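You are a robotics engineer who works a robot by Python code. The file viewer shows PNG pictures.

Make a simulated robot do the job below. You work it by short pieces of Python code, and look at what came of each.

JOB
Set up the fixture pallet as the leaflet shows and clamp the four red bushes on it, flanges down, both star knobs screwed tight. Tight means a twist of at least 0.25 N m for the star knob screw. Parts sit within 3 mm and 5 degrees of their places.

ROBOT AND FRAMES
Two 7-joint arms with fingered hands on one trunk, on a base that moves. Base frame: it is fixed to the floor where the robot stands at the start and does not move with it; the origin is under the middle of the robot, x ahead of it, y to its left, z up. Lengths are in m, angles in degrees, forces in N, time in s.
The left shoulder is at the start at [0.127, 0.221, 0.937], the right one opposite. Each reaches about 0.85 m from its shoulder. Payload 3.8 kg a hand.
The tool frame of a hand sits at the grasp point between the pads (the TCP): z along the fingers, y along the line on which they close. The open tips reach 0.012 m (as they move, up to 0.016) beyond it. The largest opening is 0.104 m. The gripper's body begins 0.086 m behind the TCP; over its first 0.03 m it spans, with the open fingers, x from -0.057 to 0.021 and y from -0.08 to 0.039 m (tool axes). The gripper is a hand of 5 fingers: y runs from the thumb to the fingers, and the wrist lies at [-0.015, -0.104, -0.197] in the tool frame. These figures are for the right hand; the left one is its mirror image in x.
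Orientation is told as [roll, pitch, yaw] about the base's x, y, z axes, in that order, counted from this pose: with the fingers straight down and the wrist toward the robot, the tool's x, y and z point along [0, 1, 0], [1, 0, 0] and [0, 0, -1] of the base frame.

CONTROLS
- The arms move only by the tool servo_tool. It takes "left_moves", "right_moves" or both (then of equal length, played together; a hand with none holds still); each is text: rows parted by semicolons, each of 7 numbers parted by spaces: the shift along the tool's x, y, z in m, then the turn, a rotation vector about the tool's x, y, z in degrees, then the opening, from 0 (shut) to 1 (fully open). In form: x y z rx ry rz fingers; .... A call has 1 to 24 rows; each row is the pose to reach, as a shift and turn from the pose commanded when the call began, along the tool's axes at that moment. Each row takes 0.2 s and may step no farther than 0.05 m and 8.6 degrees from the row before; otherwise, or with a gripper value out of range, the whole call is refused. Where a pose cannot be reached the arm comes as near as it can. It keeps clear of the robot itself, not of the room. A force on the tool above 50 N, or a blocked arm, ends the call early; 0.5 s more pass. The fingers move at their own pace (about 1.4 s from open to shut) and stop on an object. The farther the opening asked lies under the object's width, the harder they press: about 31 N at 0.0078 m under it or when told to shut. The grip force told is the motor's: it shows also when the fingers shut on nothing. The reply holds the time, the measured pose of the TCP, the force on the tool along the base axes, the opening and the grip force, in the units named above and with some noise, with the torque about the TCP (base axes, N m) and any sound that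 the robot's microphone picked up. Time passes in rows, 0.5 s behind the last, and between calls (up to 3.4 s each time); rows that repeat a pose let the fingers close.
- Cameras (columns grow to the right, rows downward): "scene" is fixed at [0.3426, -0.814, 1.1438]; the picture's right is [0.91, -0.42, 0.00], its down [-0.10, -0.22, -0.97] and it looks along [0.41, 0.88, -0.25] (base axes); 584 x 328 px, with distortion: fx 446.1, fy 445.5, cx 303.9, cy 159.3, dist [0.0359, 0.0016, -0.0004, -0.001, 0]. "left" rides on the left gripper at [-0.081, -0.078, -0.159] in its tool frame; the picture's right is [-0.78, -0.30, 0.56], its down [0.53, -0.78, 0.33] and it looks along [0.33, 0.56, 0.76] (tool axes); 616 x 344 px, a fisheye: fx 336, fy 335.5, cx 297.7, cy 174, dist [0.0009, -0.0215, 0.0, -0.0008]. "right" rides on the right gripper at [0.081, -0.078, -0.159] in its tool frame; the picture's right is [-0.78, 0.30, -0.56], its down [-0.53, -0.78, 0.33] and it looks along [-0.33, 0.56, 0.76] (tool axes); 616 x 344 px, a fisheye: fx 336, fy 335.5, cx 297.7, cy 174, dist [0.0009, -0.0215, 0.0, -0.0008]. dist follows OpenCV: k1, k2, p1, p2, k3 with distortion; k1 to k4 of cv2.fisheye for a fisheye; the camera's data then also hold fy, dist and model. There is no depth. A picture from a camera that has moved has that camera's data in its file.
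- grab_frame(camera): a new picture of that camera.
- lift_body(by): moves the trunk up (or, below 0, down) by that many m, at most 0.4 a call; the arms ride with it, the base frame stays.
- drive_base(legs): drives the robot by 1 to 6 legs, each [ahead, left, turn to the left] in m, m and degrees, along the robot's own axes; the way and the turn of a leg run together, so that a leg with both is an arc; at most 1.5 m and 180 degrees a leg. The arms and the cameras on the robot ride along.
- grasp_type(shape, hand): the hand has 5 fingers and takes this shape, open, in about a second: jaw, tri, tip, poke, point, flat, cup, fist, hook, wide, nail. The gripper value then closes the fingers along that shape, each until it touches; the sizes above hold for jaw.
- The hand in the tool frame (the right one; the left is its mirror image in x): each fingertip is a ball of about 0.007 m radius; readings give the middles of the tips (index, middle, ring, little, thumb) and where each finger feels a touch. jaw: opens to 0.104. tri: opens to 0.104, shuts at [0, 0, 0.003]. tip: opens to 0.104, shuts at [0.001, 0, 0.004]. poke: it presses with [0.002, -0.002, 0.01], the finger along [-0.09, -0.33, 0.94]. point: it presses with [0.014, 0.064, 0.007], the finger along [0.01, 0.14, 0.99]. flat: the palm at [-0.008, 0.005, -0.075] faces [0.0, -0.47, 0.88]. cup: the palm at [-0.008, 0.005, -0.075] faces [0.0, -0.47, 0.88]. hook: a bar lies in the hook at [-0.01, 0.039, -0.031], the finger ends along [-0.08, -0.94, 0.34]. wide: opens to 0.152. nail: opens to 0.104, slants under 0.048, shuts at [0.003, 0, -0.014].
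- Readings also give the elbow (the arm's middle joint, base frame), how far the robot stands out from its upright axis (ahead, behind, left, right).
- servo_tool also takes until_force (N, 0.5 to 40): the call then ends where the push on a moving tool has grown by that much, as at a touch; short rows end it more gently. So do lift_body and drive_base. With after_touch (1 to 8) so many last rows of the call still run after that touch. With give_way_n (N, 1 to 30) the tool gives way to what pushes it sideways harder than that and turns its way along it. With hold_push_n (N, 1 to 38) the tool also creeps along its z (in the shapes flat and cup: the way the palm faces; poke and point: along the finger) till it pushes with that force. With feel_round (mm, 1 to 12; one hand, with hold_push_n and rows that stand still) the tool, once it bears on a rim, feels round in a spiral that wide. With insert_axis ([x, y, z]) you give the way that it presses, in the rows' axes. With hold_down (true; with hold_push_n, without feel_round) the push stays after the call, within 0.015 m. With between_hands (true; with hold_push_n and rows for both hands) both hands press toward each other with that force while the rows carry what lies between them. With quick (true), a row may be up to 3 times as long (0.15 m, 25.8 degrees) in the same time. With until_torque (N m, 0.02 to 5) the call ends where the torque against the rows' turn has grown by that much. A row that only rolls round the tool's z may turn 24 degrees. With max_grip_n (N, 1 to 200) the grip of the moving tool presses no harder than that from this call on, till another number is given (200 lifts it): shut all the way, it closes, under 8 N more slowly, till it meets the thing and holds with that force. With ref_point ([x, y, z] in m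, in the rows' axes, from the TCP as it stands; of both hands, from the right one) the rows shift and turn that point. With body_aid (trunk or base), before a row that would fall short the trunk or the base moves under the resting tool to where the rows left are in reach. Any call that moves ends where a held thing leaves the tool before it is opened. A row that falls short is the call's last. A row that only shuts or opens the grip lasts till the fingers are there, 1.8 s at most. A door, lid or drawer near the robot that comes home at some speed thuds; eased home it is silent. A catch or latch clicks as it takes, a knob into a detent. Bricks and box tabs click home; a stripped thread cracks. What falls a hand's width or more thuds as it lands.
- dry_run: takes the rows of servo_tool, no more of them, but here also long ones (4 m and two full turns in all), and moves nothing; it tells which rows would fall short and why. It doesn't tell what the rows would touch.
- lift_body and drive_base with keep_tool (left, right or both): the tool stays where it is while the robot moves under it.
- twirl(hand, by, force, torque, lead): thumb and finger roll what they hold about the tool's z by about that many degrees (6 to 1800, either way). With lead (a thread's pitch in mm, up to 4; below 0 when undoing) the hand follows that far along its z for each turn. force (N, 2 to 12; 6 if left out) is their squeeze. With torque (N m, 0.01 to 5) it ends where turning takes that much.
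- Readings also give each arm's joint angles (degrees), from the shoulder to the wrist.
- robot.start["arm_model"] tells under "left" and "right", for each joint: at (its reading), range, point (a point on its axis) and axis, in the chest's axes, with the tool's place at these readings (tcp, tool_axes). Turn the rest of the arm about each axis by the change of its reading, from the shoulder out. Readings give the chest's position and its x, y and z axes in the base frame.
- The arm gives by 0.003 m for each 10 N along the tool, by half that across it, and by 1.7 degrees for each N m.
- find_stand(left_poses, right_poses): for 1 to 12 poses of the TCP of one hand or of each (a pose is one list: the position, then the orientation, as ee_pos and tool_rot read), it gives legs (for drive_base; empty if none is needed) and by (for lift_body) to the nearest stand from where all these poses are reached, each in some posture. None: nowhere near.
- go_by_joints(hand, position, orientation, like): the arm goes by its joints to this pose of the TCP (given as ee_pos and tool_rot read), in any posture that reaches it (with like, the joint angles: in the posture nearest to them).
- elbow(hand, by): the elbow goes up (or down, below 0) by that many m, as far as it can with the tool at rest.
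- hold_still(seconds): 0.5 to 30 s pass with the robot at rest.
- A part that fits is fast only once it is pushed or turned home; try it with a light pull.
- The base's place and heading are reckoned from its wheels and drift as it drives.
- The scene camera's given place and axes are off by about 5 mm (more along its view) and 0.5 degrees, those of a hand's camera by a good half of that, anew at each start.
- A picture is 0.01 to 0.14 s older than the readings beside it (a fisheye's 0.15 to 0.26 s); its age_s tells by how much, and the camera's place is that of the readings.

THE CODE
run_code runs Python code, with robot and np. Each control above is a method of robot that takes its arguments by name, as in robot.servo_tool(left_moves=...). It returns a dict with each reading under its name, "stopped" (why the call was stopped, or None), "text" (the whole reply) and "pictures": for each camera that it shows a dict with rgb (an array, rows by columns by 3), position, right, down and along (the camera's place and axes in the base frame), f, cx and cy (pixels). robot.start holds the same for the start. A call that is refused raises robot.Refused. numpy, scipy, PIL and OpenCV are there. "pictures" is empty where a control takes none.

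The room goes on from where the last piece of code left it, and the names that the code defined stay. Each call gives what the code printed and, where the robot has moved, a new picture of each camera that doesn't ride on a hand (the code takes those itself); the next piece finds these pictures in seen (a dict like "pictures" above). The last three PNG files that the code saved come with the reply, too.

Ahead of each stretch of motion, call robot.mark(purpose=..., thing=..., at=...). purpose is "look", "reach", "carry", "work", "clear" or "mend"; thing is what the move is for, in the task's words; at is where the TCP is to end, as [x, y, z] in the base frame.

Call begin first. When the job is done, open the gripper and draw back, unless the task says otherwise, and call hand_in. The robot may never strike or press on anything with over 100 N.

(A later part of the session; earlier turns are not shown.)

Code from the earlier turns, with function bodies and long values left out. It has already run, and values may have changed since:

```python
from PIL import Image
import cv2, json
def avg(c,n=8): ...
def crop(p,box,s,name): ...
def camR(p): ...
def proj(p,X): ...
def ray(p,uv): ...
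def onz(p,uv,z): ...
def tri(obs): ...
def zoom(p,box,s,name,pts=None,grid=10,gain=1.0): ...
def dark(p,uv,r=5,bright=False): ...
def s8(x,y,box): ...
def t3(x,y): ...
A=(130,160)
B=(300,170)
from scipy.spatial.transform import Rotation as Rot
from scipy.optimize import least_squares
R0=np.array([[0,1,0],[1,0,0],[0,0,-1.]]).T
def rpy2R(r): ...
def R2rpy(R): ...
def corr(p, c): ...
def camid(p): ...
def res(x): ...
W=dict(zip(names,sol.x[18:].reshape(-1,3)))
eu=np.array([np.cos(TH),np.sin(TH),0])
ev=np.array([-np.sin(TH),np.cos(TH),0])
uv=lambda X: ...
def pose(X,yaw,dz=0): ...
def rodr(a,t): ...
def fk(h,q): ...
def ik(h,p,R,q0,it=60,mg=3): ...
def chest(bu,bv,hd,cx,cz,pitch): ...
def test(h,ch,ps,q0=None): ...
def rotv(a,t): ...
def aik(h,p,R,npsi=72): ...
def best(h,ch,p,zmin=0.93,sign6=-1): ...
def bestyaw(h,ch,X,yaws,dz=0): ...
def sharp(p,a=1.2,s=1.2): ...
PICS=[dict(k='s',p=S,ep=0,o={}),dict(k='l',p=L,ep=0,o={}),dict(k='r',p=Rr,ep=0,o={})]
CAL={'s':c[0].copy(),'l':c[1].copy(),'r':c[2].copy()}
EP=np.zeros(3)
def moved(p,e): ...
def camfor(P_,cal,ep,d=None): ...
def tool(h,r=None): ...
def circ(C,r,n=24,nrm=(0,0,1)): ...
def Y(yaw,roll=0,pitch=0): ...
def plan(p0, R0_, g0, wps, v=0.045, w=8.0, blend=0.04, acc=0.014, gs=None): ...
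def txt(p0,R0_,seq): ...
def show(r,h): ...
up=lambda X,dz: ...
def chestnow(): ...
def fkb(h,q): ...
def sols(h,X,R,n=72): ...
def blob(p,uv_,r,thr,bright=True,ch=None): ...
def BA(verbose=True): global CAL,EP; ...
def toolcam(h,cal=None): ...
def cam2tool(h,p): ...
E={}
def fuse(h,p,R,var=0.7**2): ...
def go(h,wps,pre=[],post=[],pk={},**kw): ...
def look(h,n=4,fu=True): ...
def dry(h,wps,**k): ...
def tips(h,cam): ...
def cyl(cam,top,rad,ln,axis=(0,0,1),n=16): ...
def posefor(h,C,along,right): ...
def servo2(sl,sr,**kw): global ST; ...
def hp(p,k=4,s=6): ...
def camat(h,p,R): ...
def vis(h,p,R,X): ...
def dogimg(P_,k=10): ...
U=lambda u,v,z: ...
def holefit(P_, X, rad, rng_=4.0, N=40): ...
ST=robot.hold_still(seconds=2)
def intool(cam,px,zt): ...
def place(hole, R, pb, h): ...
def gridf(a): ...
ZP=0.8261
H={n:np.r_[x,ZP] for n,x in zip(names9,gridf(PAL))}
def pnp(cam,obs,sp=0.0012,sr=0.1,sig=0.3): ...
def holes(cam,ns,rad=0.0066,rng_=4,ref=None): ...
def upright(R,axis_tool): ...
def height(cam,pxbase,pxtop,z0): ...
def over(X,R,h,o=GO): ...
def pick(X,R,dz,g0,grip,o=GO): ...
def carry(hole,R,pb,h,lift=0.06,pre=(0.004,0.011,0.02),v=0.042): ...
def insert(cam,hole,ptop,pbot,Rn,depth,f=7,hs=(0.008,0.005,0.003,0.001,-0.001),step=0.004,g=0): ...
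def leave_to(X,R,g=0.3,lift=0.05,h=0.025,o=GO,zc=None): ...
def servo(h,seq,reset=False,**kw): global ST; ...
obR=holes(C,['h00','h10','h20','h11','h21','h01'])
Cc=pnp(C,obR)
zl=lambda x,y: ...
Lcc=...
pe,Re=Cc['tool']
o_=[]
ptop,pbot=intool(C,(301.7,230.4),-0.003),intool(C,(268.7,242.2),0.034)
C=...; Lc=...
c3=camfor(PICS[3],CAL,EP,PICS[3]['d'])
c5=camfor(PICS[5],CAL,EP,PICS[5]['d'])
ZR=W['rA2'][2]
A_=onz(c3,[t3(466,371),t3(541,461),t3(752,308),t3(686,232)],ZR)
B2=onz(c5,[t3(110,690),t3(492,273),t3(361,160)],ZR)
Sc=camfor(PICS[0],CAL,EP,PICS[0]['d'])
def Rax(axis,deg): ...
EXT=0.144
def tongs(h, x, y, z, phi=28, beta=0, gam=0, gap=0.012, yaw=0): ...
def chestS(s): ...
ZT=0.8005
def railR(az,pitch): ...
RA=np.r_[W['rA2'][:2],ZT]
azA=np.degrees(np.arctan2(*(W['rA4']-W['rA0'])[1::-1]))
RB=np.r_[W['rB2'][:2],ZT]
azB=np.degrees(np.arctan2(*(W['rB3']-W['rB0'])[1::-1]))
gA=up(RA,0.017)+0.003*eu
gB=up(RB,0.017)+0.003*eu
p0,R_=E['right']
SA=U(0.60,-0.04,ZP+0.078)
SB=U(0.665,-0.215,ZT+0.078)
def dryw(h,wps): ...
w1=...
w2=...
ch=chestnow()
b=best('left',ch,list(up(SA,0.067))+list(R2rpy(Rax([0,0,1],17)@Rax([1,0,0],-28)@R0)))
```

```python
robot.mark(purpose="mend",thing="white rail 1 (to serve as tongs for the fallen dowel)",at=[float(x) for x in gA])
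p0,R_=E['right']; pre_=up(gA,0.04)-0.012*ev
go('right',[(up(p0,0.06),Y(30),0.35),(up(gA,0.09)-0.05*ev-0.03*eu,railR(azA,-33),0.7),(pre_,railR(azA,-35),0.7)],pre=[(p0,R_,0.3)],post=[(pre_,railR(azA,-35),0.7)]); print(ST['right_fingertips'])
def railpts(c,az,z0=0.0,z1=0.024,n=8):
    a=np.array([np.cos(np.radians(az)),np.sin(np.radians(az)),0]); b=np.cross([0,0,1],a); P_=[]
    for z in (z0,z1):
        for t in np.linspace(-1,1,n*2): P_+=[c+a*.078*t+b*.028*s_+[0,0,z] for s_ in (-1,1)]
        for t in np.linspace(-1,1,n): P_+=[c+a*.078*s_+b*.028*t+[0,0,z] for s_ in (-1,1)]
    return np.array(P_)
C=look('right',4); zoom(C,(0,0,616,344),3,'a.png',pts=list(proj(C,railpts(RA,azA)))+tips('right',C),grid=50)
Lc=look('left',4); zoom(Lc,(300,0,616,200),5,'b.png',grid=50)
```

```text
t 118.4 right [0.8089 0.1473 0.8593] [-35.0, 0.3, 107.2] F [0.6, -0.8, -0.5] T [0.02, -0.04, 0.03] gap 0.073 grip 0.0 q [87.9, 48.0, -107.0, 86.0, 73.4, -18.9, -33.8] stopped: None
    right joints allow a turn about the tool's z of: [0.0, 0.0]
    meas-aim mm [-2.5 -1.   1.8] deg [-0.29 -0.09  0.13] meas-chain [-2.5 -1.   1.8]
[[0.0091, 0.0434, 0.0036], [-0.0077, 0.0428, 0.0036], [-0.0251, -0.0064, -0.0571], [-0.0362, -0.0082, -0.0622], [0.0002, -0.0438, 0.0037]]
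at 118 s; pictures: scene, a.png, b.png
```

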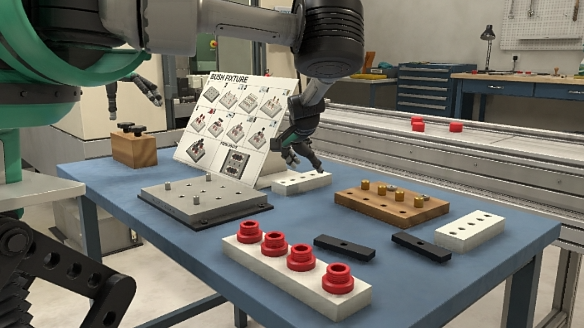

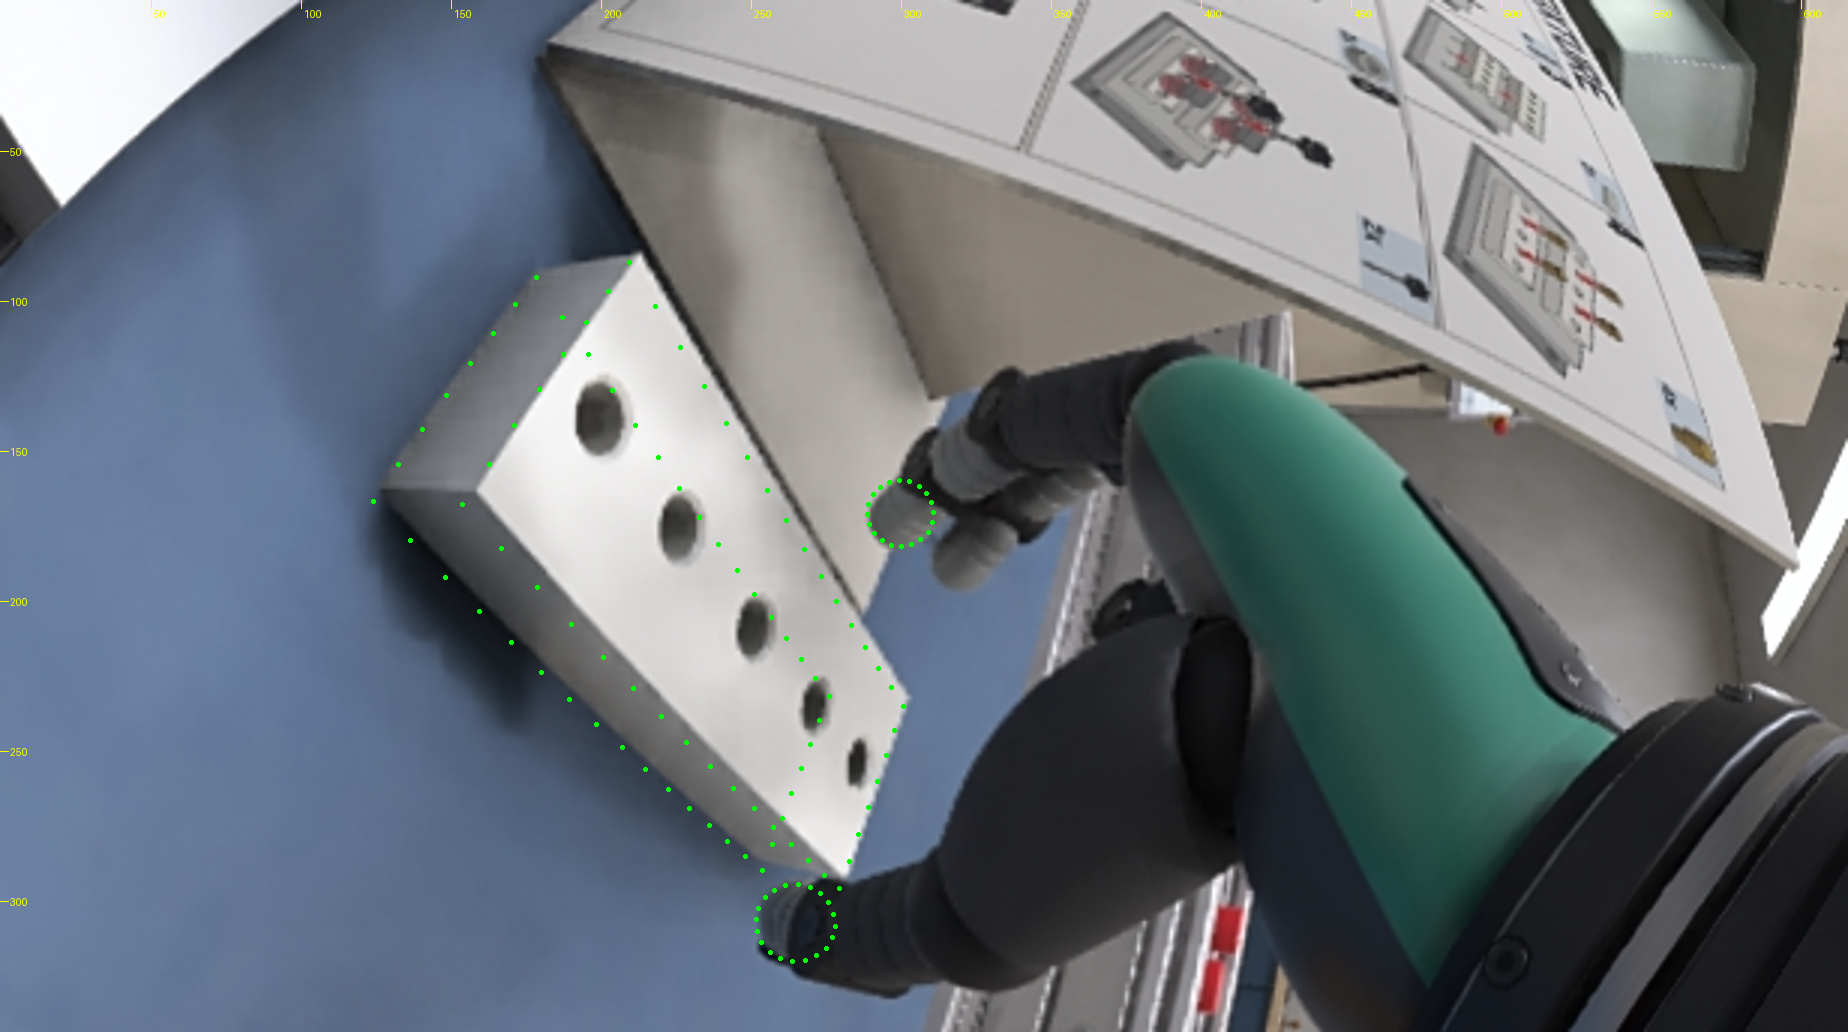

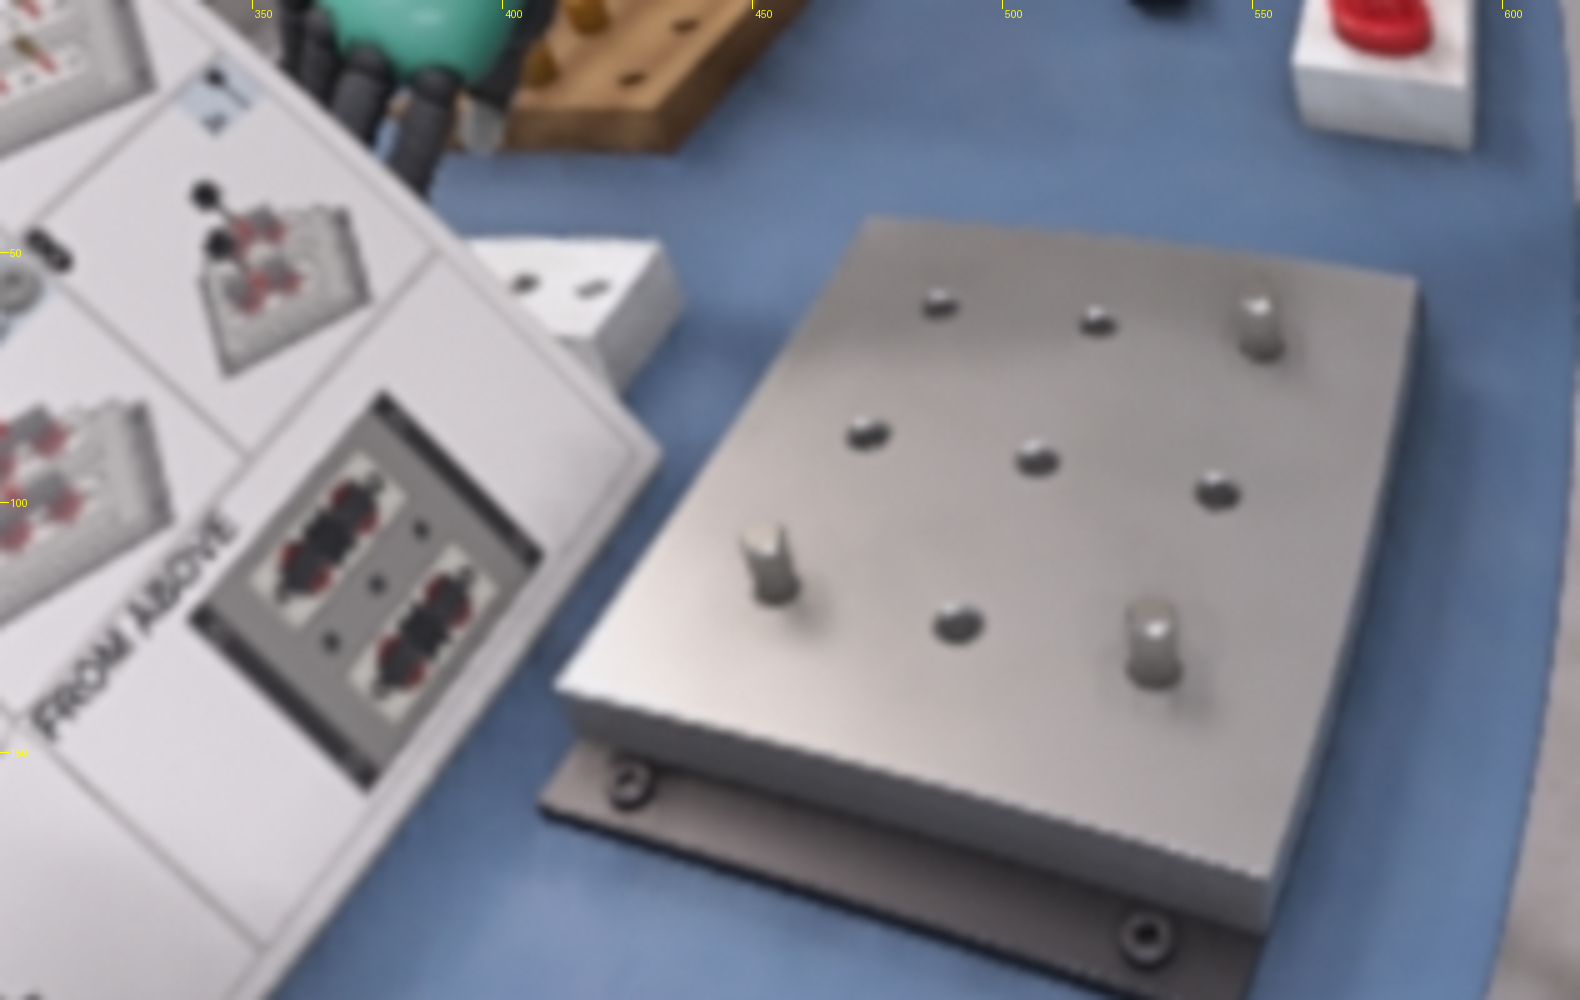

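```python
def railmodel(c,az):
    a=np.array([np.cos(np.radians(az)),np.sin(np.radians(az)),0]); b=np.cross([0,0,1],a)
    return lambda x,y,z: c+a*x+b*y+np.array([0,0,z])
m=railmodel(RA,azA)
obs=[(m(-.078,.028,.024),t3(641,253)),(m(-.078,-.028,.024),t3(478,491)),(m(.078,.028,.024),t3(909,696)),(m(.078,-.028,.024),t3(848,876)),(m(-.078,-.028,0),t3(382,489)),(m(-.078,.028,0),t3(537,267))]
obs+=[(m(x,0,.024),t3(*p)) for x,p in zip((-.064,-.034,0,.034,.064),[(603,416),(682,526),(756,627),(816,704),(857,763)])]
Cc=pnp(C,obs,sp=0.003,sr=0.25,sig=0.5); print([np.round(proj(Cc,o_[0])[0]-o_[1],1) for o_ in obs]); print(uv(Cc['tool'][0]),R2rpy(Cc['tool'][1]),uv(gA))
```

```text
pnp: tool shift mm [ 1.  -3.1 -0.6] rms px 0.76
[array([-1. , -0.5]), array([-1.1, -0.2]), array([-0.4, -0.2]), array([-0.8,  0.5]), array([ 0.7, -0.2]), array([2.5, 0. ]), array([0.1, 0.6]), array([0.1, 0.4]), array([ 0.2, -0.1]), array([0.2, 0.4]), array([ 1. , -0.7])]
[ 0.8168 -0.1013  0.8589] [-35.0697   0.0558 107.0066] [ 0.8189 -0.0863  0.8175]
at 118 s; pictures: none, as the robot has not moved
```

```python
E['right']=Cc['tool']; Rg=railR(azA,-35); g=gA+[0,0,0.0005]
seq=plan(*E['right'],0.7,[(up(g,0.027),Rg,0.7),(g,Rg,0.7)],acc=0.007,blend=0.008)+[(g,Rg,0.0),(g,Rg,0.0)]
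servo('right',seq,max_grip_n=24,reset=True); print(ST['right_fingertips'])
C=look('right',4); zoom(C,(100,60,400,344),5,'a.png',pts=list(proj(C,railpts(RA,azA)))+tips('right',C),grid=50)
```

```text
t 121.6 right [0.8065 0.1636 0.8186] [-35.1, 0.4, 107.2] F [-1.5, 0.1, 0.2] T [-0.07, 0.02, 0.01] gap 0.0452 grip 24.2 q [82.8, 42.8, -106.5, 79.6, 69.7, -15.6, -31.6] stopped: None
    right_mean force: [0.2, -0.5, 0.19]
    right_touch: [[0.0086, 0.0264, 0.004], [-0.0092, 0.0262, 0.004], -, -, [0.0003, -0.0305, 0.0028]]
    right joints allow a turn about the tool's z of: [0.0, 0.0]
    meas-aim mm [-1.3  3.9  0.6] deg [-0.35 -0.21  0.13] meas-chain [-2.4  0.4  2. ]
[[0.0079, 0.0299, 0.0039], [-0.0088, 0.0303, 0.0044], [-0.0253, -0.0072, -0.0611], [-0.0358, -0.0086, -0.0671], [-0.0002, -0.0359, 0.0039]]
at 122 s; pictures: scene, a.png
```

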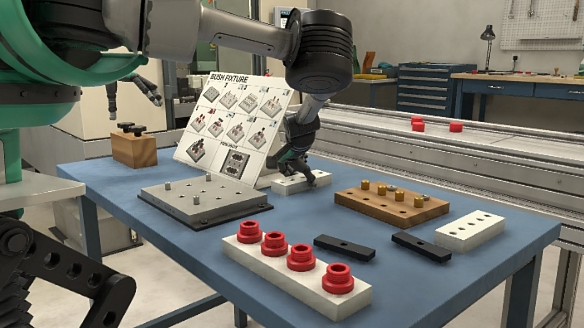

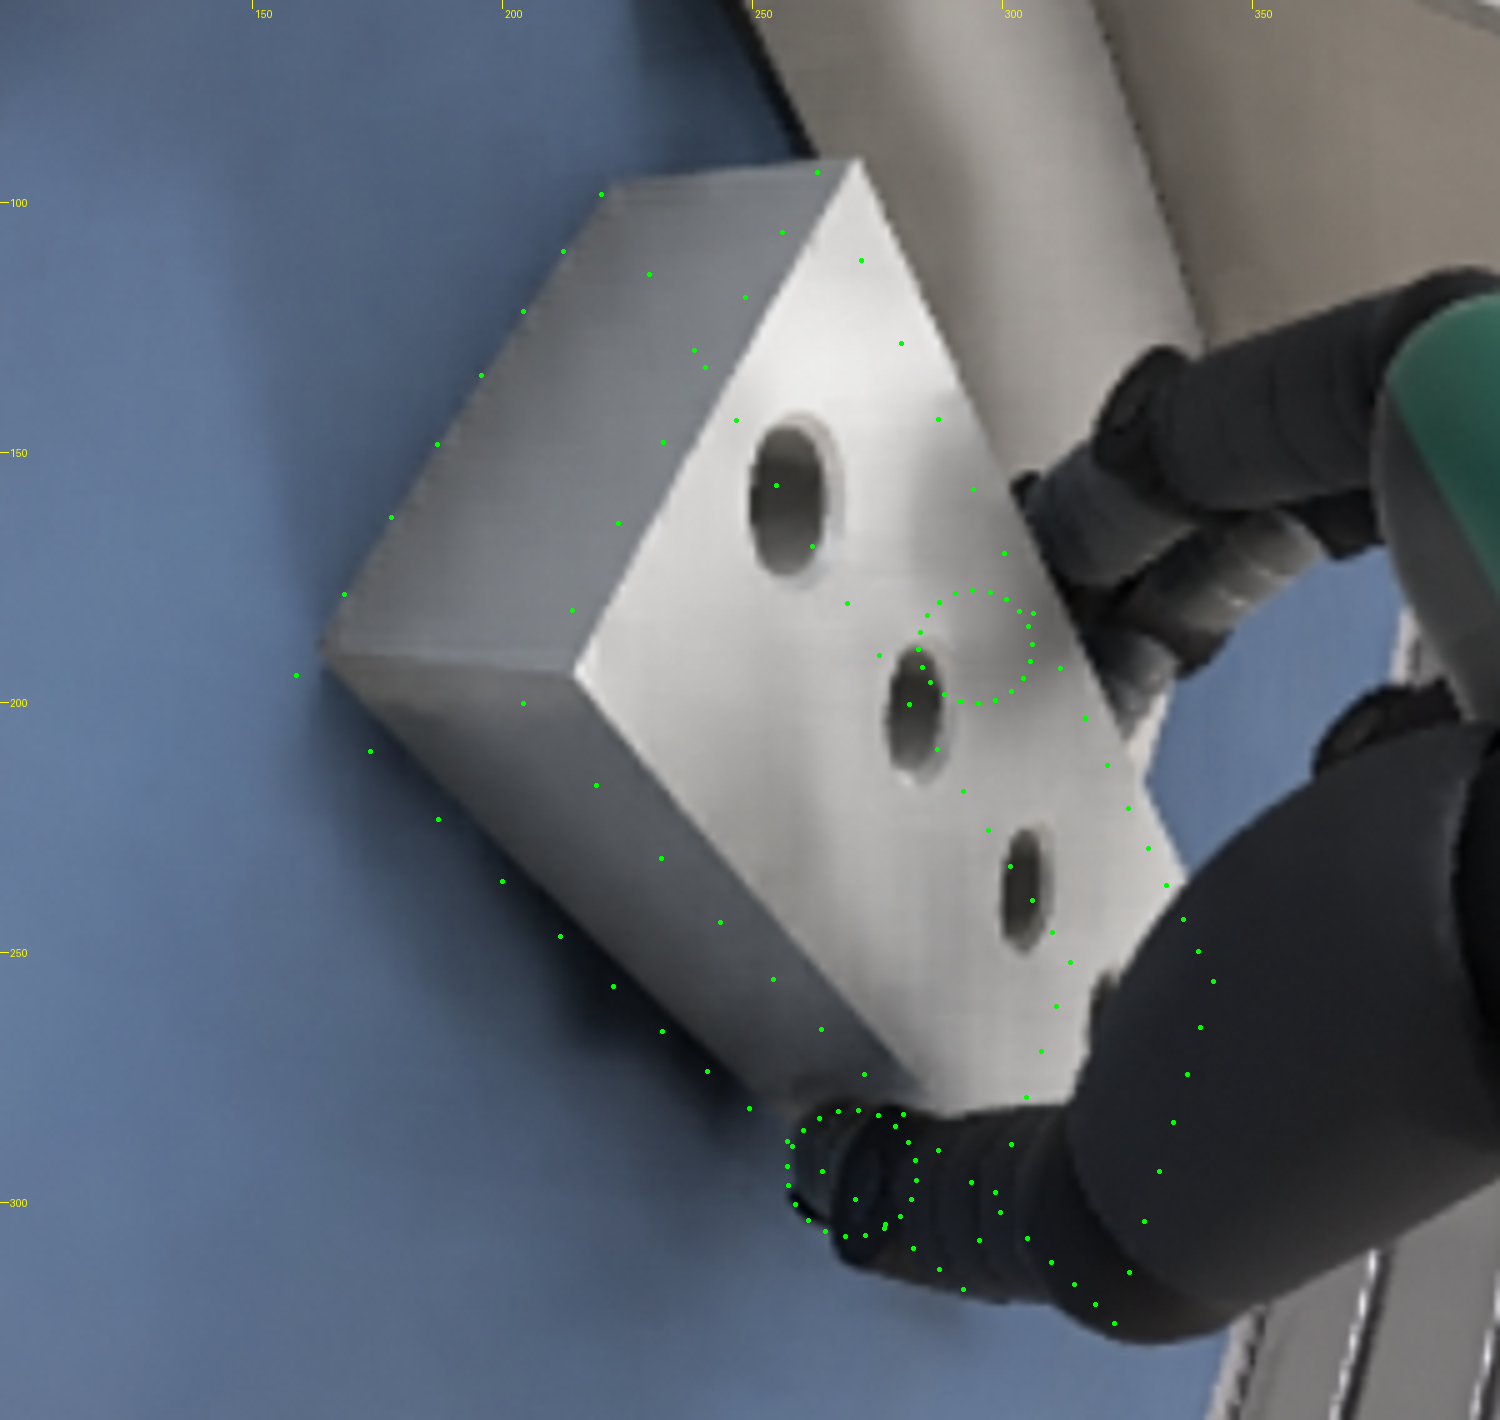

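```python
def boxedges(dim,n=14):
    hx=np.array(dim)/2; out=[]
    for ax in range(3):
        o1,o2=[k for k in range(3) if k!=ax]
        for s1 in (-1,1):
            for s2 in (-1,1):
                m_=max(4,int(n*(dim[ax]/max(dim))**0.6))
                for t in np.linspace(-.85,.85,m_):
                    p=np.zeros(3); p[ax]=t*hx[ax]; p[o1]=s1*hx[o1]; p[o2]=s2*hx[o2]; d=np.zeros(3); d[ax]=1
                    n1=np.zeros(3); n1[o1]=s1; n2=np.zeros(3); n2[o2]=s2; out.append(np.r_[p,d,n1,n2])
    return np.array(out)
RAIL=(0.156,0.056,0.024)
def samp(img,xy): return cv2.remap(img,xy[...,0].astype(np.float32),xy[...,1].astype(np.float32),cv2.INTER_CUBIC)
def fitbox(cams,c,R,dim=RAIL,rngs=(9,6,4,2.5,2),sp=0.01,sr=8,excl=None,name=None,box=None,sc=4,free=None,thr=5):
    ED=boxedges(dim,22); c0=np.array(c,float); R0_=R.copy(); x=np.zeros(6)
    ps=lambda x:(c0+x[:3],Rot.from_rotvec(x[3:]).as_matrix()@R0_)
    pri=np.r_[[sp]*3,[np.radians(sr)]*3] if free is None else np.array(free)
    for rg in rngs:
        c,R=ps(x); dat=[]
        for ci,cam in enumerate(cams):
            img=cam['rgb'].astype(np.float32); Pw=c+ED[:,:3]@R.T; v=cam['position']-Pw; v/=np.linalg.norm(v,axis=1,keepdims=True)
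            ok=(((ED[:,6:9]@R.T)*v).sum(1)>0.08)|(((ED[:,9:]@R.T)*v).sum(1)>0.08)
            u0=proj(cam,Pw); t=proj(cam,Pw+0.001*ED[:,3:6]@R.T)-u0; t/=np.linalg.norm(t,axis=1,keepdims=True)+1e-9; nr=np.c_[-t[:,1],t[:,0]]
            ok&=(u0[:,0]>rg+2)&(u0[:,0]<img.shape[1]-rg-3)&(u0[:,1]>rg+2)&(u0[:,1]<img.shape[0]-rg-3)
            if excl is not None: ok&=~excl(ci,u0)
            s_=np.arange(-rg-1,rg+1.01,0.25); xy=u0[:,None]+s_[None,:,None]*nr[:,None]
            pr=(samp(img,xy)+samp(img,xy+t[:,None])+samp(img,xy-t[:,None]))/3
            gr=np.linalg.norm(pr[:,6:]-pr[:,:-6],axis=2); sm=s_[3:-3]
            scv=np.minimum(gr,45)*0+np.sqrt(gr)*np.exp(-(sm/(1.3*rg))**2/2); i=scv.argmax(1); ar=np.arange(len(i))
            ok&=(gr[ar,i]>thr)&(i>0)&(i<len(sm)-1)
            dat.append((ED[ok,:3],u0[ok]+sm[i[ok],None]*nr[ok],nr[ok]))
        def res(x):
            c,R=ps(x); return np.concatenate([((proj(cam,c+p@R.T)-u_)*n_).sum(1)/0.5 for cam,(p,u_,n_) in zip(cams,dat) if len(p)]+[x/pri])
        s=least_squares(res,x,x_scale=np.r_[[.001]*3,[.02]*3],loss='cauchy',f_scale=max(1,rg/3)); x=s.x
    c,R=ps(x); r_=np.abs(s.fun[:-6])*0.5
    print('fitbox: shift',(x[:3]*1000).round(1),'turn',np.degrees(x[3:]).round(1),'n',len(r_),'inl',(r_<0.7).sum())
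    if name:
        ims=[]
        for cam,(p,u_,n_) in zip(cams,dat):
            pp=proj(cam,c+p@R.T); lo=np.maximum(pp.min(0)-15,0).astype(int); hi=np.minimum(pp.max(0)+15,cam['rgb'].shape[1::-1]).astype(int)
            ims.append(zoom(cam,(lo[0],lo[1],hi[0],hi[1]),min(10,800/max(hi-lo)),name,pts=pp,grid=20))
        cv_=Image.new('RGB',(sum(i.width for i in ims),max(i.height for i in ims))); xx=0
        for i in ims: cv_.paste(i,(xx,0)); xx+=i.width
        cv_.save(name)
    return c,R
def Rz(az): return Rax([0,0,1],az)
def rel(cam,c,R): p,Rt=cam['tool']; return Rt.T@(c-p),Rt.T@R
def absol(pose,rl): return pose[0]+pose[1]@rl[0],pose[1]@rl[1]
off_=C['tool'][0]-g
exR=lambda ci,u: (u[:,1]>275)|((u[:,0]>315)&(u[:,1]>235))
c,R=fitbox([C],up(RA,0.012)+off_,Rz(azA),excl=exR,name='a.png'); HR=rel(C,c,R); print(HR)
p0,R_=E['right']
servo('right',[(up(p0,z)-ev*z*0.3,R_,0) for z in (0.004,0.012,0.02,0.02,0.02,0.02)]); print(ST['right_fingertips'])
C=look('right',4); c,R=fitbox([C],*absol(C['tool'],HR),excl=exR,name='b.png'); HR=rel(C,c,R); print(HR)
```

```text
fitbox: shift [-0.5 -4.7  5.2] turn [-1.4 -1.1 -1.5] n 68 inl 60
(array([ 0.0041, -0.0043, -0.0025]), array([[-0.8247, -0.0115, -0.5655],
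       [-0.0297,  0.9993,  0.023 ],
       [ 0.5649,  0.0358, -0.8244]]))
t 123.0 right [0.8093 0.1574 0.8368] [-35.1, 0.3, 107.1] F [-1.0, 1.1, -2.3] T [-0.02, 0.0, -0.01] gap 0.045 grip 24.0 q [86.7, 45.2, -108.4, 82.9, 71.7, -16.6, -31.9] stopped: None
    right_mean force: [0.05, -0.06, -2.09]
    right_touch: [[0.0079, 0.0261, 0.0037], [-0.009, 0.0267, 0.0041], -, -, [-0.0002, -0.0297, 0.0028]]
    right joints allow a turn about the tool's z of: [0.0, 0.0]
    meas-aim mm [ 0.2 -0.1 -1.2] deg [ 0.06 -0.02 -0.14] meas-chain [-1.5  0.1  0.2]
[[0.0079, 0.0299, 0.0039], [-0.0088, 0.0303, 0.0044], [-0.0248, -0.0048, -0.0652], [-0.037, -0.0055, -0.0709], [-0.0002, -0.0359, 0.0039]]
fitbox: shift [ 0.1  0.3 -0.5] turn [ 0.5 -0.7 -0. ] n 62 inl 58
(array([ 0.0043, -0.0041, -0.002 ]), array([[-0.832 , -0.015 , -0.5545],
       [-0.0303,  0.9994,  0.0186],
       [ 0.5539,  0.0323, -0.832 ]]))
at 123 s; pictures: scene, a.png, b.png
```

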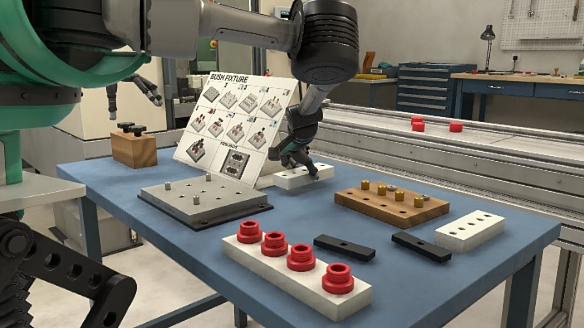

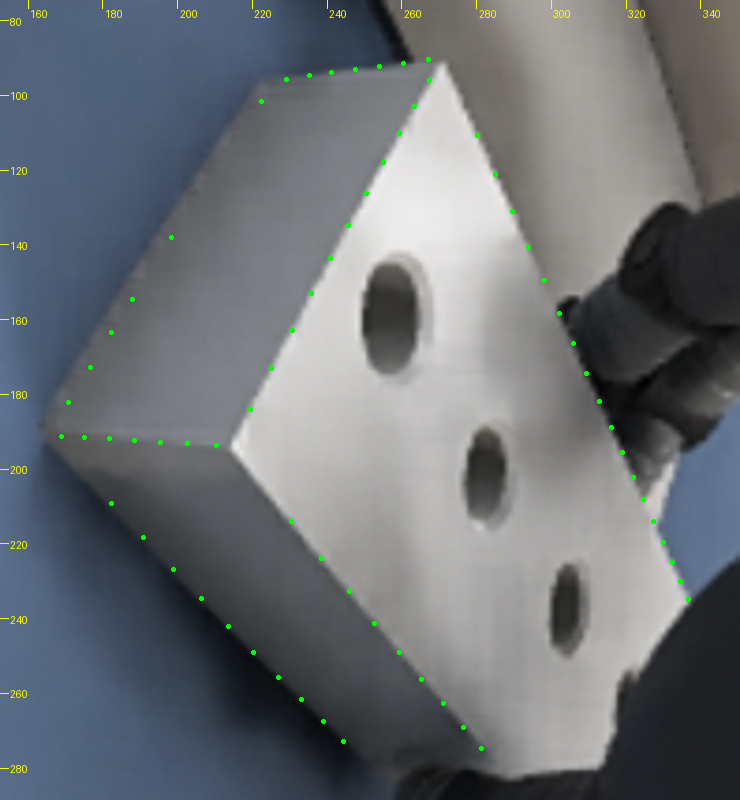

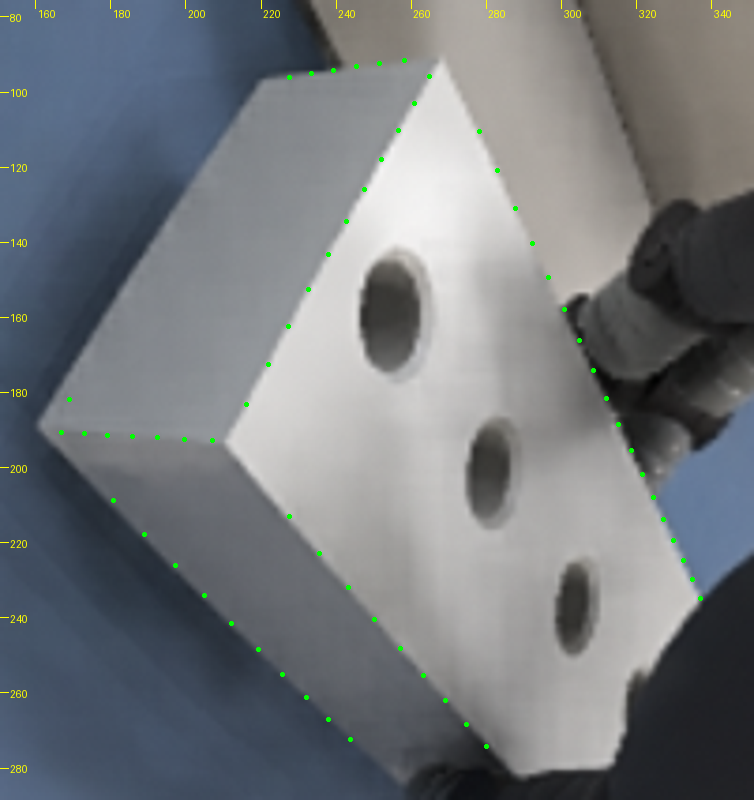

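```python
for th_ in (0.021,0.022,0.023,0.024,0.025):
    c,R=fitbox([C],*absol(C['tool'],(np.array([0,-0.002,0.003]),HR[1])),dim=(0.156,0.056,th_),excl=exR,name='a%d.png'%round(th_*1000) if th_ in(0.022,0.023) else None); rl=rel(C,c,R); print(th_,rl[0],Rot.from_matrix(rl[1]).as_euler('xyz',degrees=True))
```

```text
fitbox: shift [-6.3 -7.7  6.2] turn [-1.3 -1.2 -1.3] n 57 inl 45
0.021 [ 0.0032 -0.0075 -0.0068] [ 175.3729  -32.7419 -176.5011]
fitbox: shift [-6.  -6.4  4.7] turn [-0.8 -0.8 -0.8] n 56 inl 45
0.022 [ 0.0035 -0.0063 -0.0052] [ 176.2565  -33.0357 -177.003 ]
fitbox: shift [-5.9 -5.2  3.2] turn [-0.5 -0.3 -0.3] n 62 inl 52
0.023 [ 0.0041 -0.0052 -0.0038] [ 177.0352  -33.4435 -177.6129]
fitbox: shift [-5.5 -3.9  1.7] turn [-0. -0. -0.] n 62 inl 60
0.024 [ 0.0043 -0.0042 -0.0021] [ 177.7385  -33.6166 -177.9026]
fitbox: shift [-5.4 -2.8  0.3] turn [0.3 0.4 0.5] n 73 inl 60
0.025 [ 0.0048 -0.0031 -0.0007] [ 178.5428  -33.9453 -178.4792]
at 123 s; pictures: a22.png, a23.png
```

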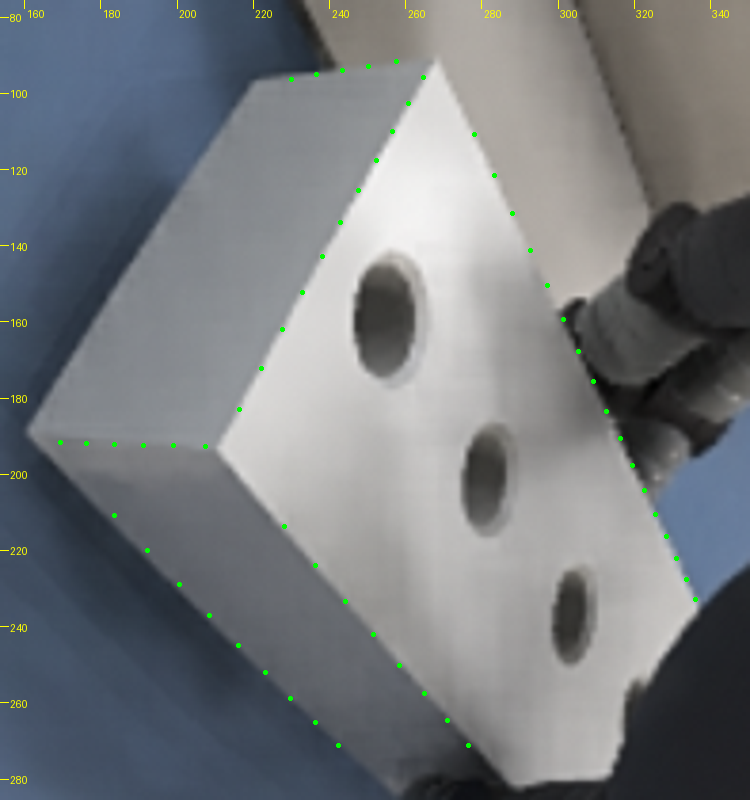

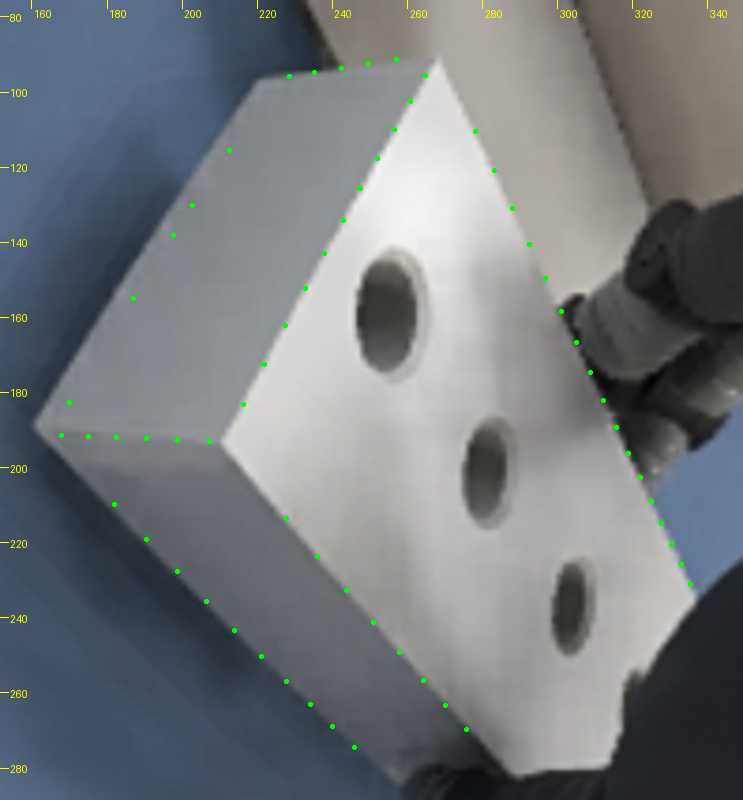

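```python
for th_ in (0.0255,0.026,0.027):
    c,R=fitbox([C],*absol(C['tool'],(np.array([0.004,-0.002,0.001]),HR[1])),dim=(0.156,0.056,th_),excl=exR,name='a.png' if th_==0.026 else None); rl=rel(C,c,R); print(th_,rl[0],Rot.from_matrix(rl[1]).as_euler('xyz',degrees=True))
```

```text
fitbox: shift [-1.1 -0.9  0.2] turn [0.5 0.6 0.7] n 73 inl 61
0.0255 [ 0.005  -0.0026  0.    ] [ 178.9225  -34.1135 -178.7494]
fitbox: shift [-1.1 -0.3 -0.6] turn [0.7 0.9 1. ] n 74 inl 63
0.026 [ 0.0053 -0.002   0.0009] [ 179.3616  -34.323  -179.0574]
fitbox: shift [-0.4  0.8 -1.8] turn [1.2 1.  1.1] n 73 inl 70
0.027 [ 0.0051 -0.0011  0.0024] [ 179.9313  -34.2409 -179.178 ]
at 123 s; pictures: a.png
```

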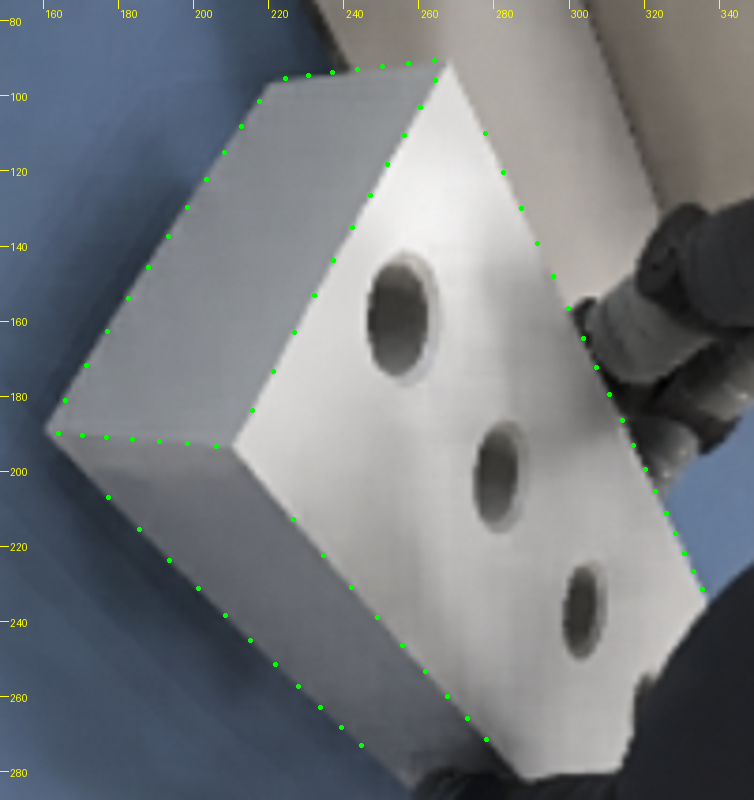

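```python
RAIL=(0.156,0.056,0.026); ZT=0.7988
c,R=fitbox([C],*absol(C['tool'],(np.array([0.005,-0.002,0.001]),HR[1])),dim=RAIL,excl=exR); HR=rel(C,c,R)
def toolfor(c,R,rl): Rt=R@rl[1].T; return c-Rt@rl[0],Rt
def stand(az): return Rz(az)@Rax([0,1,0],90)
SA=U(0.592,-0.04,ZP+0.078)
pS,RS=toolfor(SA,stand(17.2),HR)
robot.mark(purpose="mend",thing="white rail 1 (stand it on end for the left hand)",at=[float(x) for x in pS])
p0,R_=E['right']
go('right',[(U(0.79,-0.14,0.885),railR(azA,-30),None),(U(0.67,-0.13,0.95),railR(azA,25),None),(up(pS,0.04),RS,None),(up(pS,0.012),RS,None)],post=[(up(pS,0.012),RS,0)]); print(ST['right_fingertips'])
C=look('right',4); Lc=look('left',4)
c,R=fitbox([C],*absol(C['tool'],HR),dim=RAIL,excl=exR,name='a.png'); HR=rel(C,c,R); print(uv(c),R[:,0])
cl,Rl=fitbox([Lc],c,R,dim=RAIL,name='b.png',sp=0.003,sr=2); print(uv(cl),Rl[:,0])
```

```text
fitbox: shift [-0.3 -0.1 -0. ] turn [0.7 0.9 1. ] n 74 inl 65
t 126.7 right [0.5802 0.1392 0.9133] [55.8, -1.1, 107.0] F [1.1, -0.2, -2.2] T [-0.03, -0.01, 0.02] gap 0.0445 grip 24.0 q [74.2, 32.0, -86.3, 62.2, 142.7, -81.3, -35.6] stopped: None
    right_touch: [[0.0078, 0.026, 0.0039], [-0.0088, 0.0263, 0.004], -, -, [-0.0004, -0.0301, 0.0029]]
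    right joints allow a turn about the tool's z of: [160.0, -30.0]
    meas-aim mm [-0.  -0.7  1.1] deg [ 0.28  0.23 -0.08] meas-chain [-2.  -0.4  1.1]
[[0.0079, 0.0299, 0.0039], [-0.0088, 0.0303, 0.0044], [-0.0248, -0.0048, -0.0652], [-0.037, -0.0055, -0.0709], [-0.0002, -0.0359, 0.0039]]
fitbox: shift [ 0.  -0.1 -1.1] turn [1.6 0.8 1.1] n 73 inl 64
[ 0.5919 -0.0404  0.9154] [-0.0175  0.0319 -0.9993]
fitbox: shift [-8.   5.1  8.7] turn [-0.2 -0.8 -0. ] n 62 inl 61
[ 0.5857 -0.0332  0.9241] [-0.0043  0.0287 -0.9996]
at 127 s; pictures: scene, a.png, b.png
```

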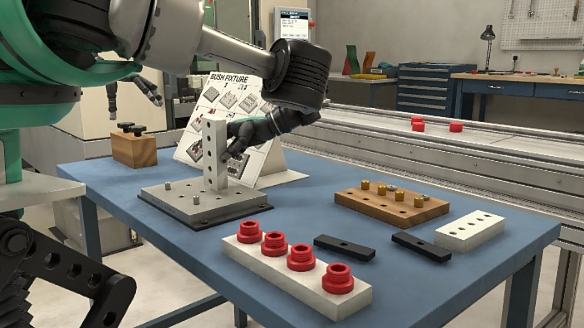

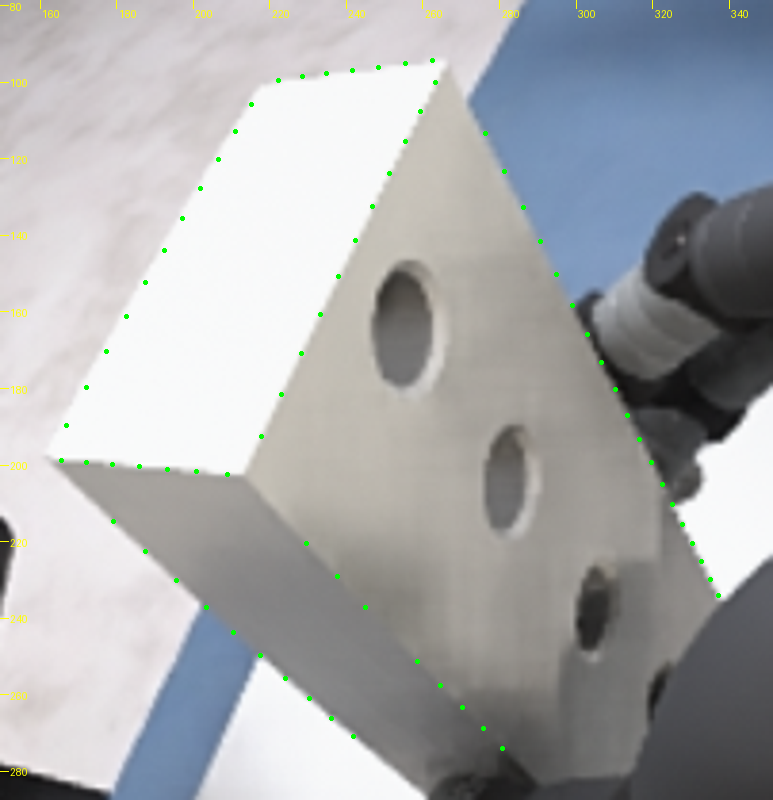

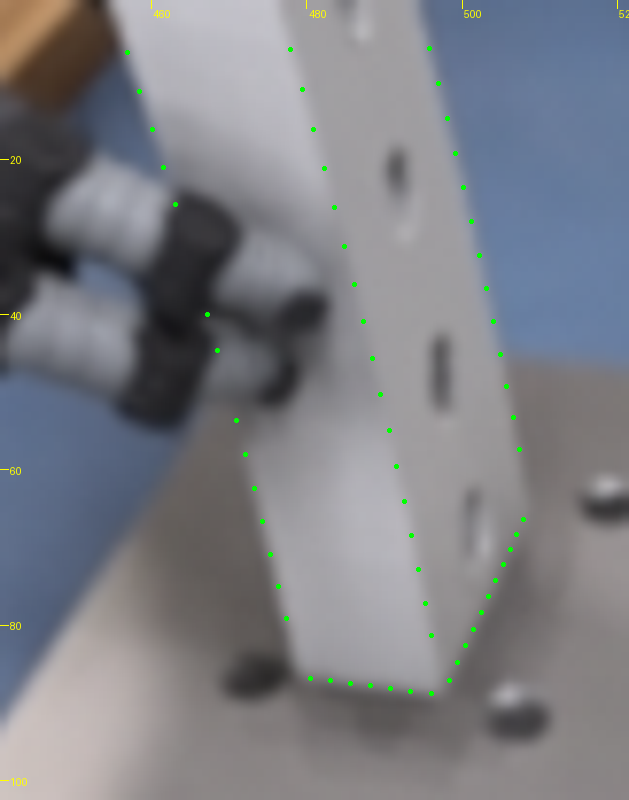

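```python
pS,RS=toolfor(SA,stand(17.2),HR)
seq=[(up(pS,h),RS,0) for h in (0.008,0.005,0.002,0,-0.002,-0.004,-0.006)]
servo('right',seq,until_force=5,reset=True)
C=look('right',4); c,R=fitbox([C],*absol(C['tool'],HR),dim=RAIL,excl=exR); print(uv(c),R[:,0])
```

```text
t 128.6 right [0.5813 0.1381 0.9004] [55.3, 0.6, 106.1] F [0.5, -0.6, 1.2] T [0.03, 0.03, 0.0] gap 0.0444 grip 24.3 q [73.6, 31.8, -86.5, 61.9, 141.3, -80.2, -34.8] stopped: stopped in row 7 (right hand): the force on the tool changed by as much as was asked; the commanded pose now lies on the row's line, as far along as the tool got
    right_touch: [[0.0087, 0.0251, 0.0035], [-0.0077, 0.0256, 0.004], -, -, [0.0003, -0.031, 0.003]]
    right joints allow a turn about the tool's z of: [150.0, -30.0]
    stopped in row 7 (right hand): the force on the tool changed by as much as was asked; the commanded pose now lies on the row's line, as far along as the tool got
    meas-aim mm [ 1.  -1.7  5.1] deg [0.39 0.11 0.16] meas-chain None
fitbox: shift [-0.8 -0.4  1.3] turn [-1.5  0.2 -1.7] n 73 inl 62
[ 0.5915 -0.0414  0.9053] [-0.0055 -0.0189 -0.9998]
at 129 s; pictures: scene
```

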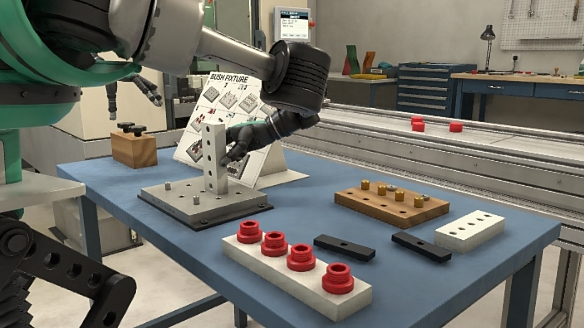

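```python
CA,RAs=c,R
p0,R_=E['right']
RB=np.r_[W['rB2'][:2],ZT]; gB=up(RB,0.0185)+0.001*eu
robot.mark(purpose="mend",thing="white rail 2 (to serve as tongs for the fallen dowel)",at=[float(x) for x in gB])
pre_=up(gB,0.04); Rg=railR(azB,-35)
wps=[(p0+0.05*eu+[0,0,0.03],R_,0.72),(U(0.67,-0.17,0.97),railR(azA,40),0.72),(U(0.76,-0.38,0.96),railR(azB,-10),0.72),(up(gB,0.08),Rg,0.72),(pre_,Rg,0.72)]
go('right',wps,pre=[(p0,R_,0.55),(p0,R_,0.72)],post=[(pre_,Rg,0.72)],pk=dict(blend=0.03))
C=look('right',4); exO=lambda ci,u: (u[:,1]>280)|((u[:,0]>290)&(u[:,1]>110))
c,R=fitbox([C],up(RB,0.013),Rz(azB),dim=RAIL,excl=exO,name='a.png',free=[.004,.004,.002,.004,.004,.03]); print(uv(c),uv(up(RB,.013)))
```

```text
t 134.0 right [ 0.9592 -0.2448  0.8624] [-35.0, 0.5, 106.2] F [0.1, 0.4, -0.2] T [0.02, -0.01, -0.02] gap 0.0752 grip 0.0 q [65.4, 75.4, -81.5, 52.2, 150.4, -52.8, -135.4] stopped: None
    right joints allow a turn about the tool's z of: [20.0, -80.0]
    meas-aim mm [-0.7  0.2  5.1] deg [-0.48 -0.14  0.02] meas-chain [-0.7  0.2  5.1]
fitbox: shift [-1.1  0.4 -3.9] turn [-0.1 -0.   0. ] n 96 inl 94
[ 0.8426 -0.5171  0.8079] [ 0.8435 -0.5179  0.8118]
at 134 s; pictures: scene, a.png
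```

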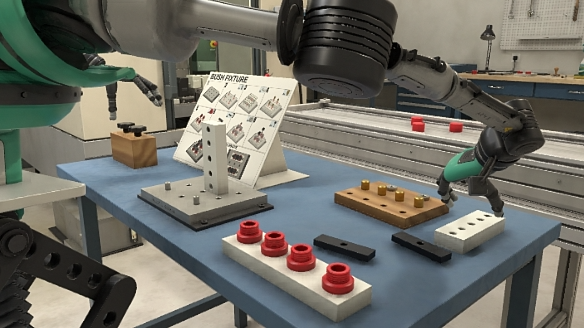

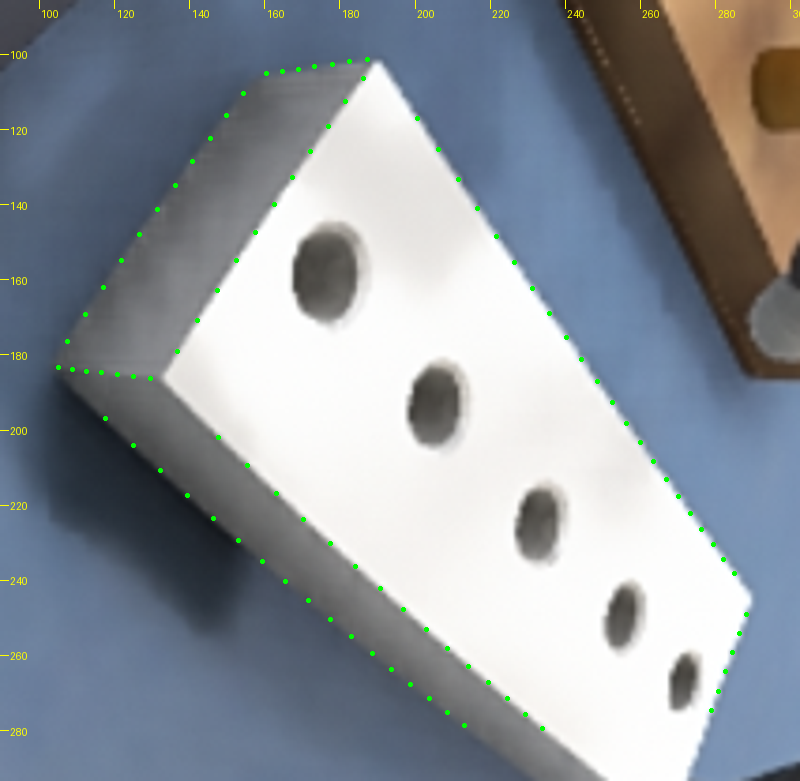

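```python
C2_=avg('right',2); print(np.abs(cv2.GaussianBlur(C2_['rgb']-C['rgb'],(0,0),1)).max(),cam2tool('right',C2_)[0],E['right'][0])
print([round(robot.grab_frame(camera='right')['pictures']['right']['age_s'],2) for i in range(3)])
g=c+[0,0,0.0055]+0.001*eu; g[2]+=0.001
seq=plan(*E['right'],0.72,[(g,Rg,0.72)],acc=0.007)+[(g,Rg,0.72)]
servo('right',seq,until_force=6)
C=look('right',4); c,R=fitbox([C],c,Rz(azB),dim=RAIL,excl=exR,name='a.png',free=[.004,.004,.004,.004,.004,.03]); print(uv(c),rel(C,c,R)[0])
```

```text
3.898476 [ 0.9594 -0.245   0.8618] [ 0.9593 -0.2449  0.8621]
[0.25, 0.25, 0.25]
t 136.4 right [ 0.96   -0.2448  0.817 ] [-35.2, 0.0, 106.1] F [1.4, -0.2, 2.1] T [0.11, 0.01, -0.06] gap 0.0754 grip 0.0 q [52.1, 68.4, -66.8, 43.3, 148.0, -54.4, -140.3] stopped: None
    right_touch: [[0.0116, 0.0483, 0.0115], -, -, -, -]
    right joints allow a turn about the tool's z of: [360.0, -70.0]
    meas-aim mm [ 1.2 -0.2  2.6] deg [ 0.06 -0.19 -0.08] meas-chain [ 0.8 -0.5  7.4]
fitbox: shift [ 0.5 -0.5  5.3] turn [-0.3 -0.  -0.2] n 74 inl 65
[ 0.8429 -0.5178  0.8132] [ 0.0026 -0.0006  0.0018]
at 136 s; pictures: scene, a.png
```

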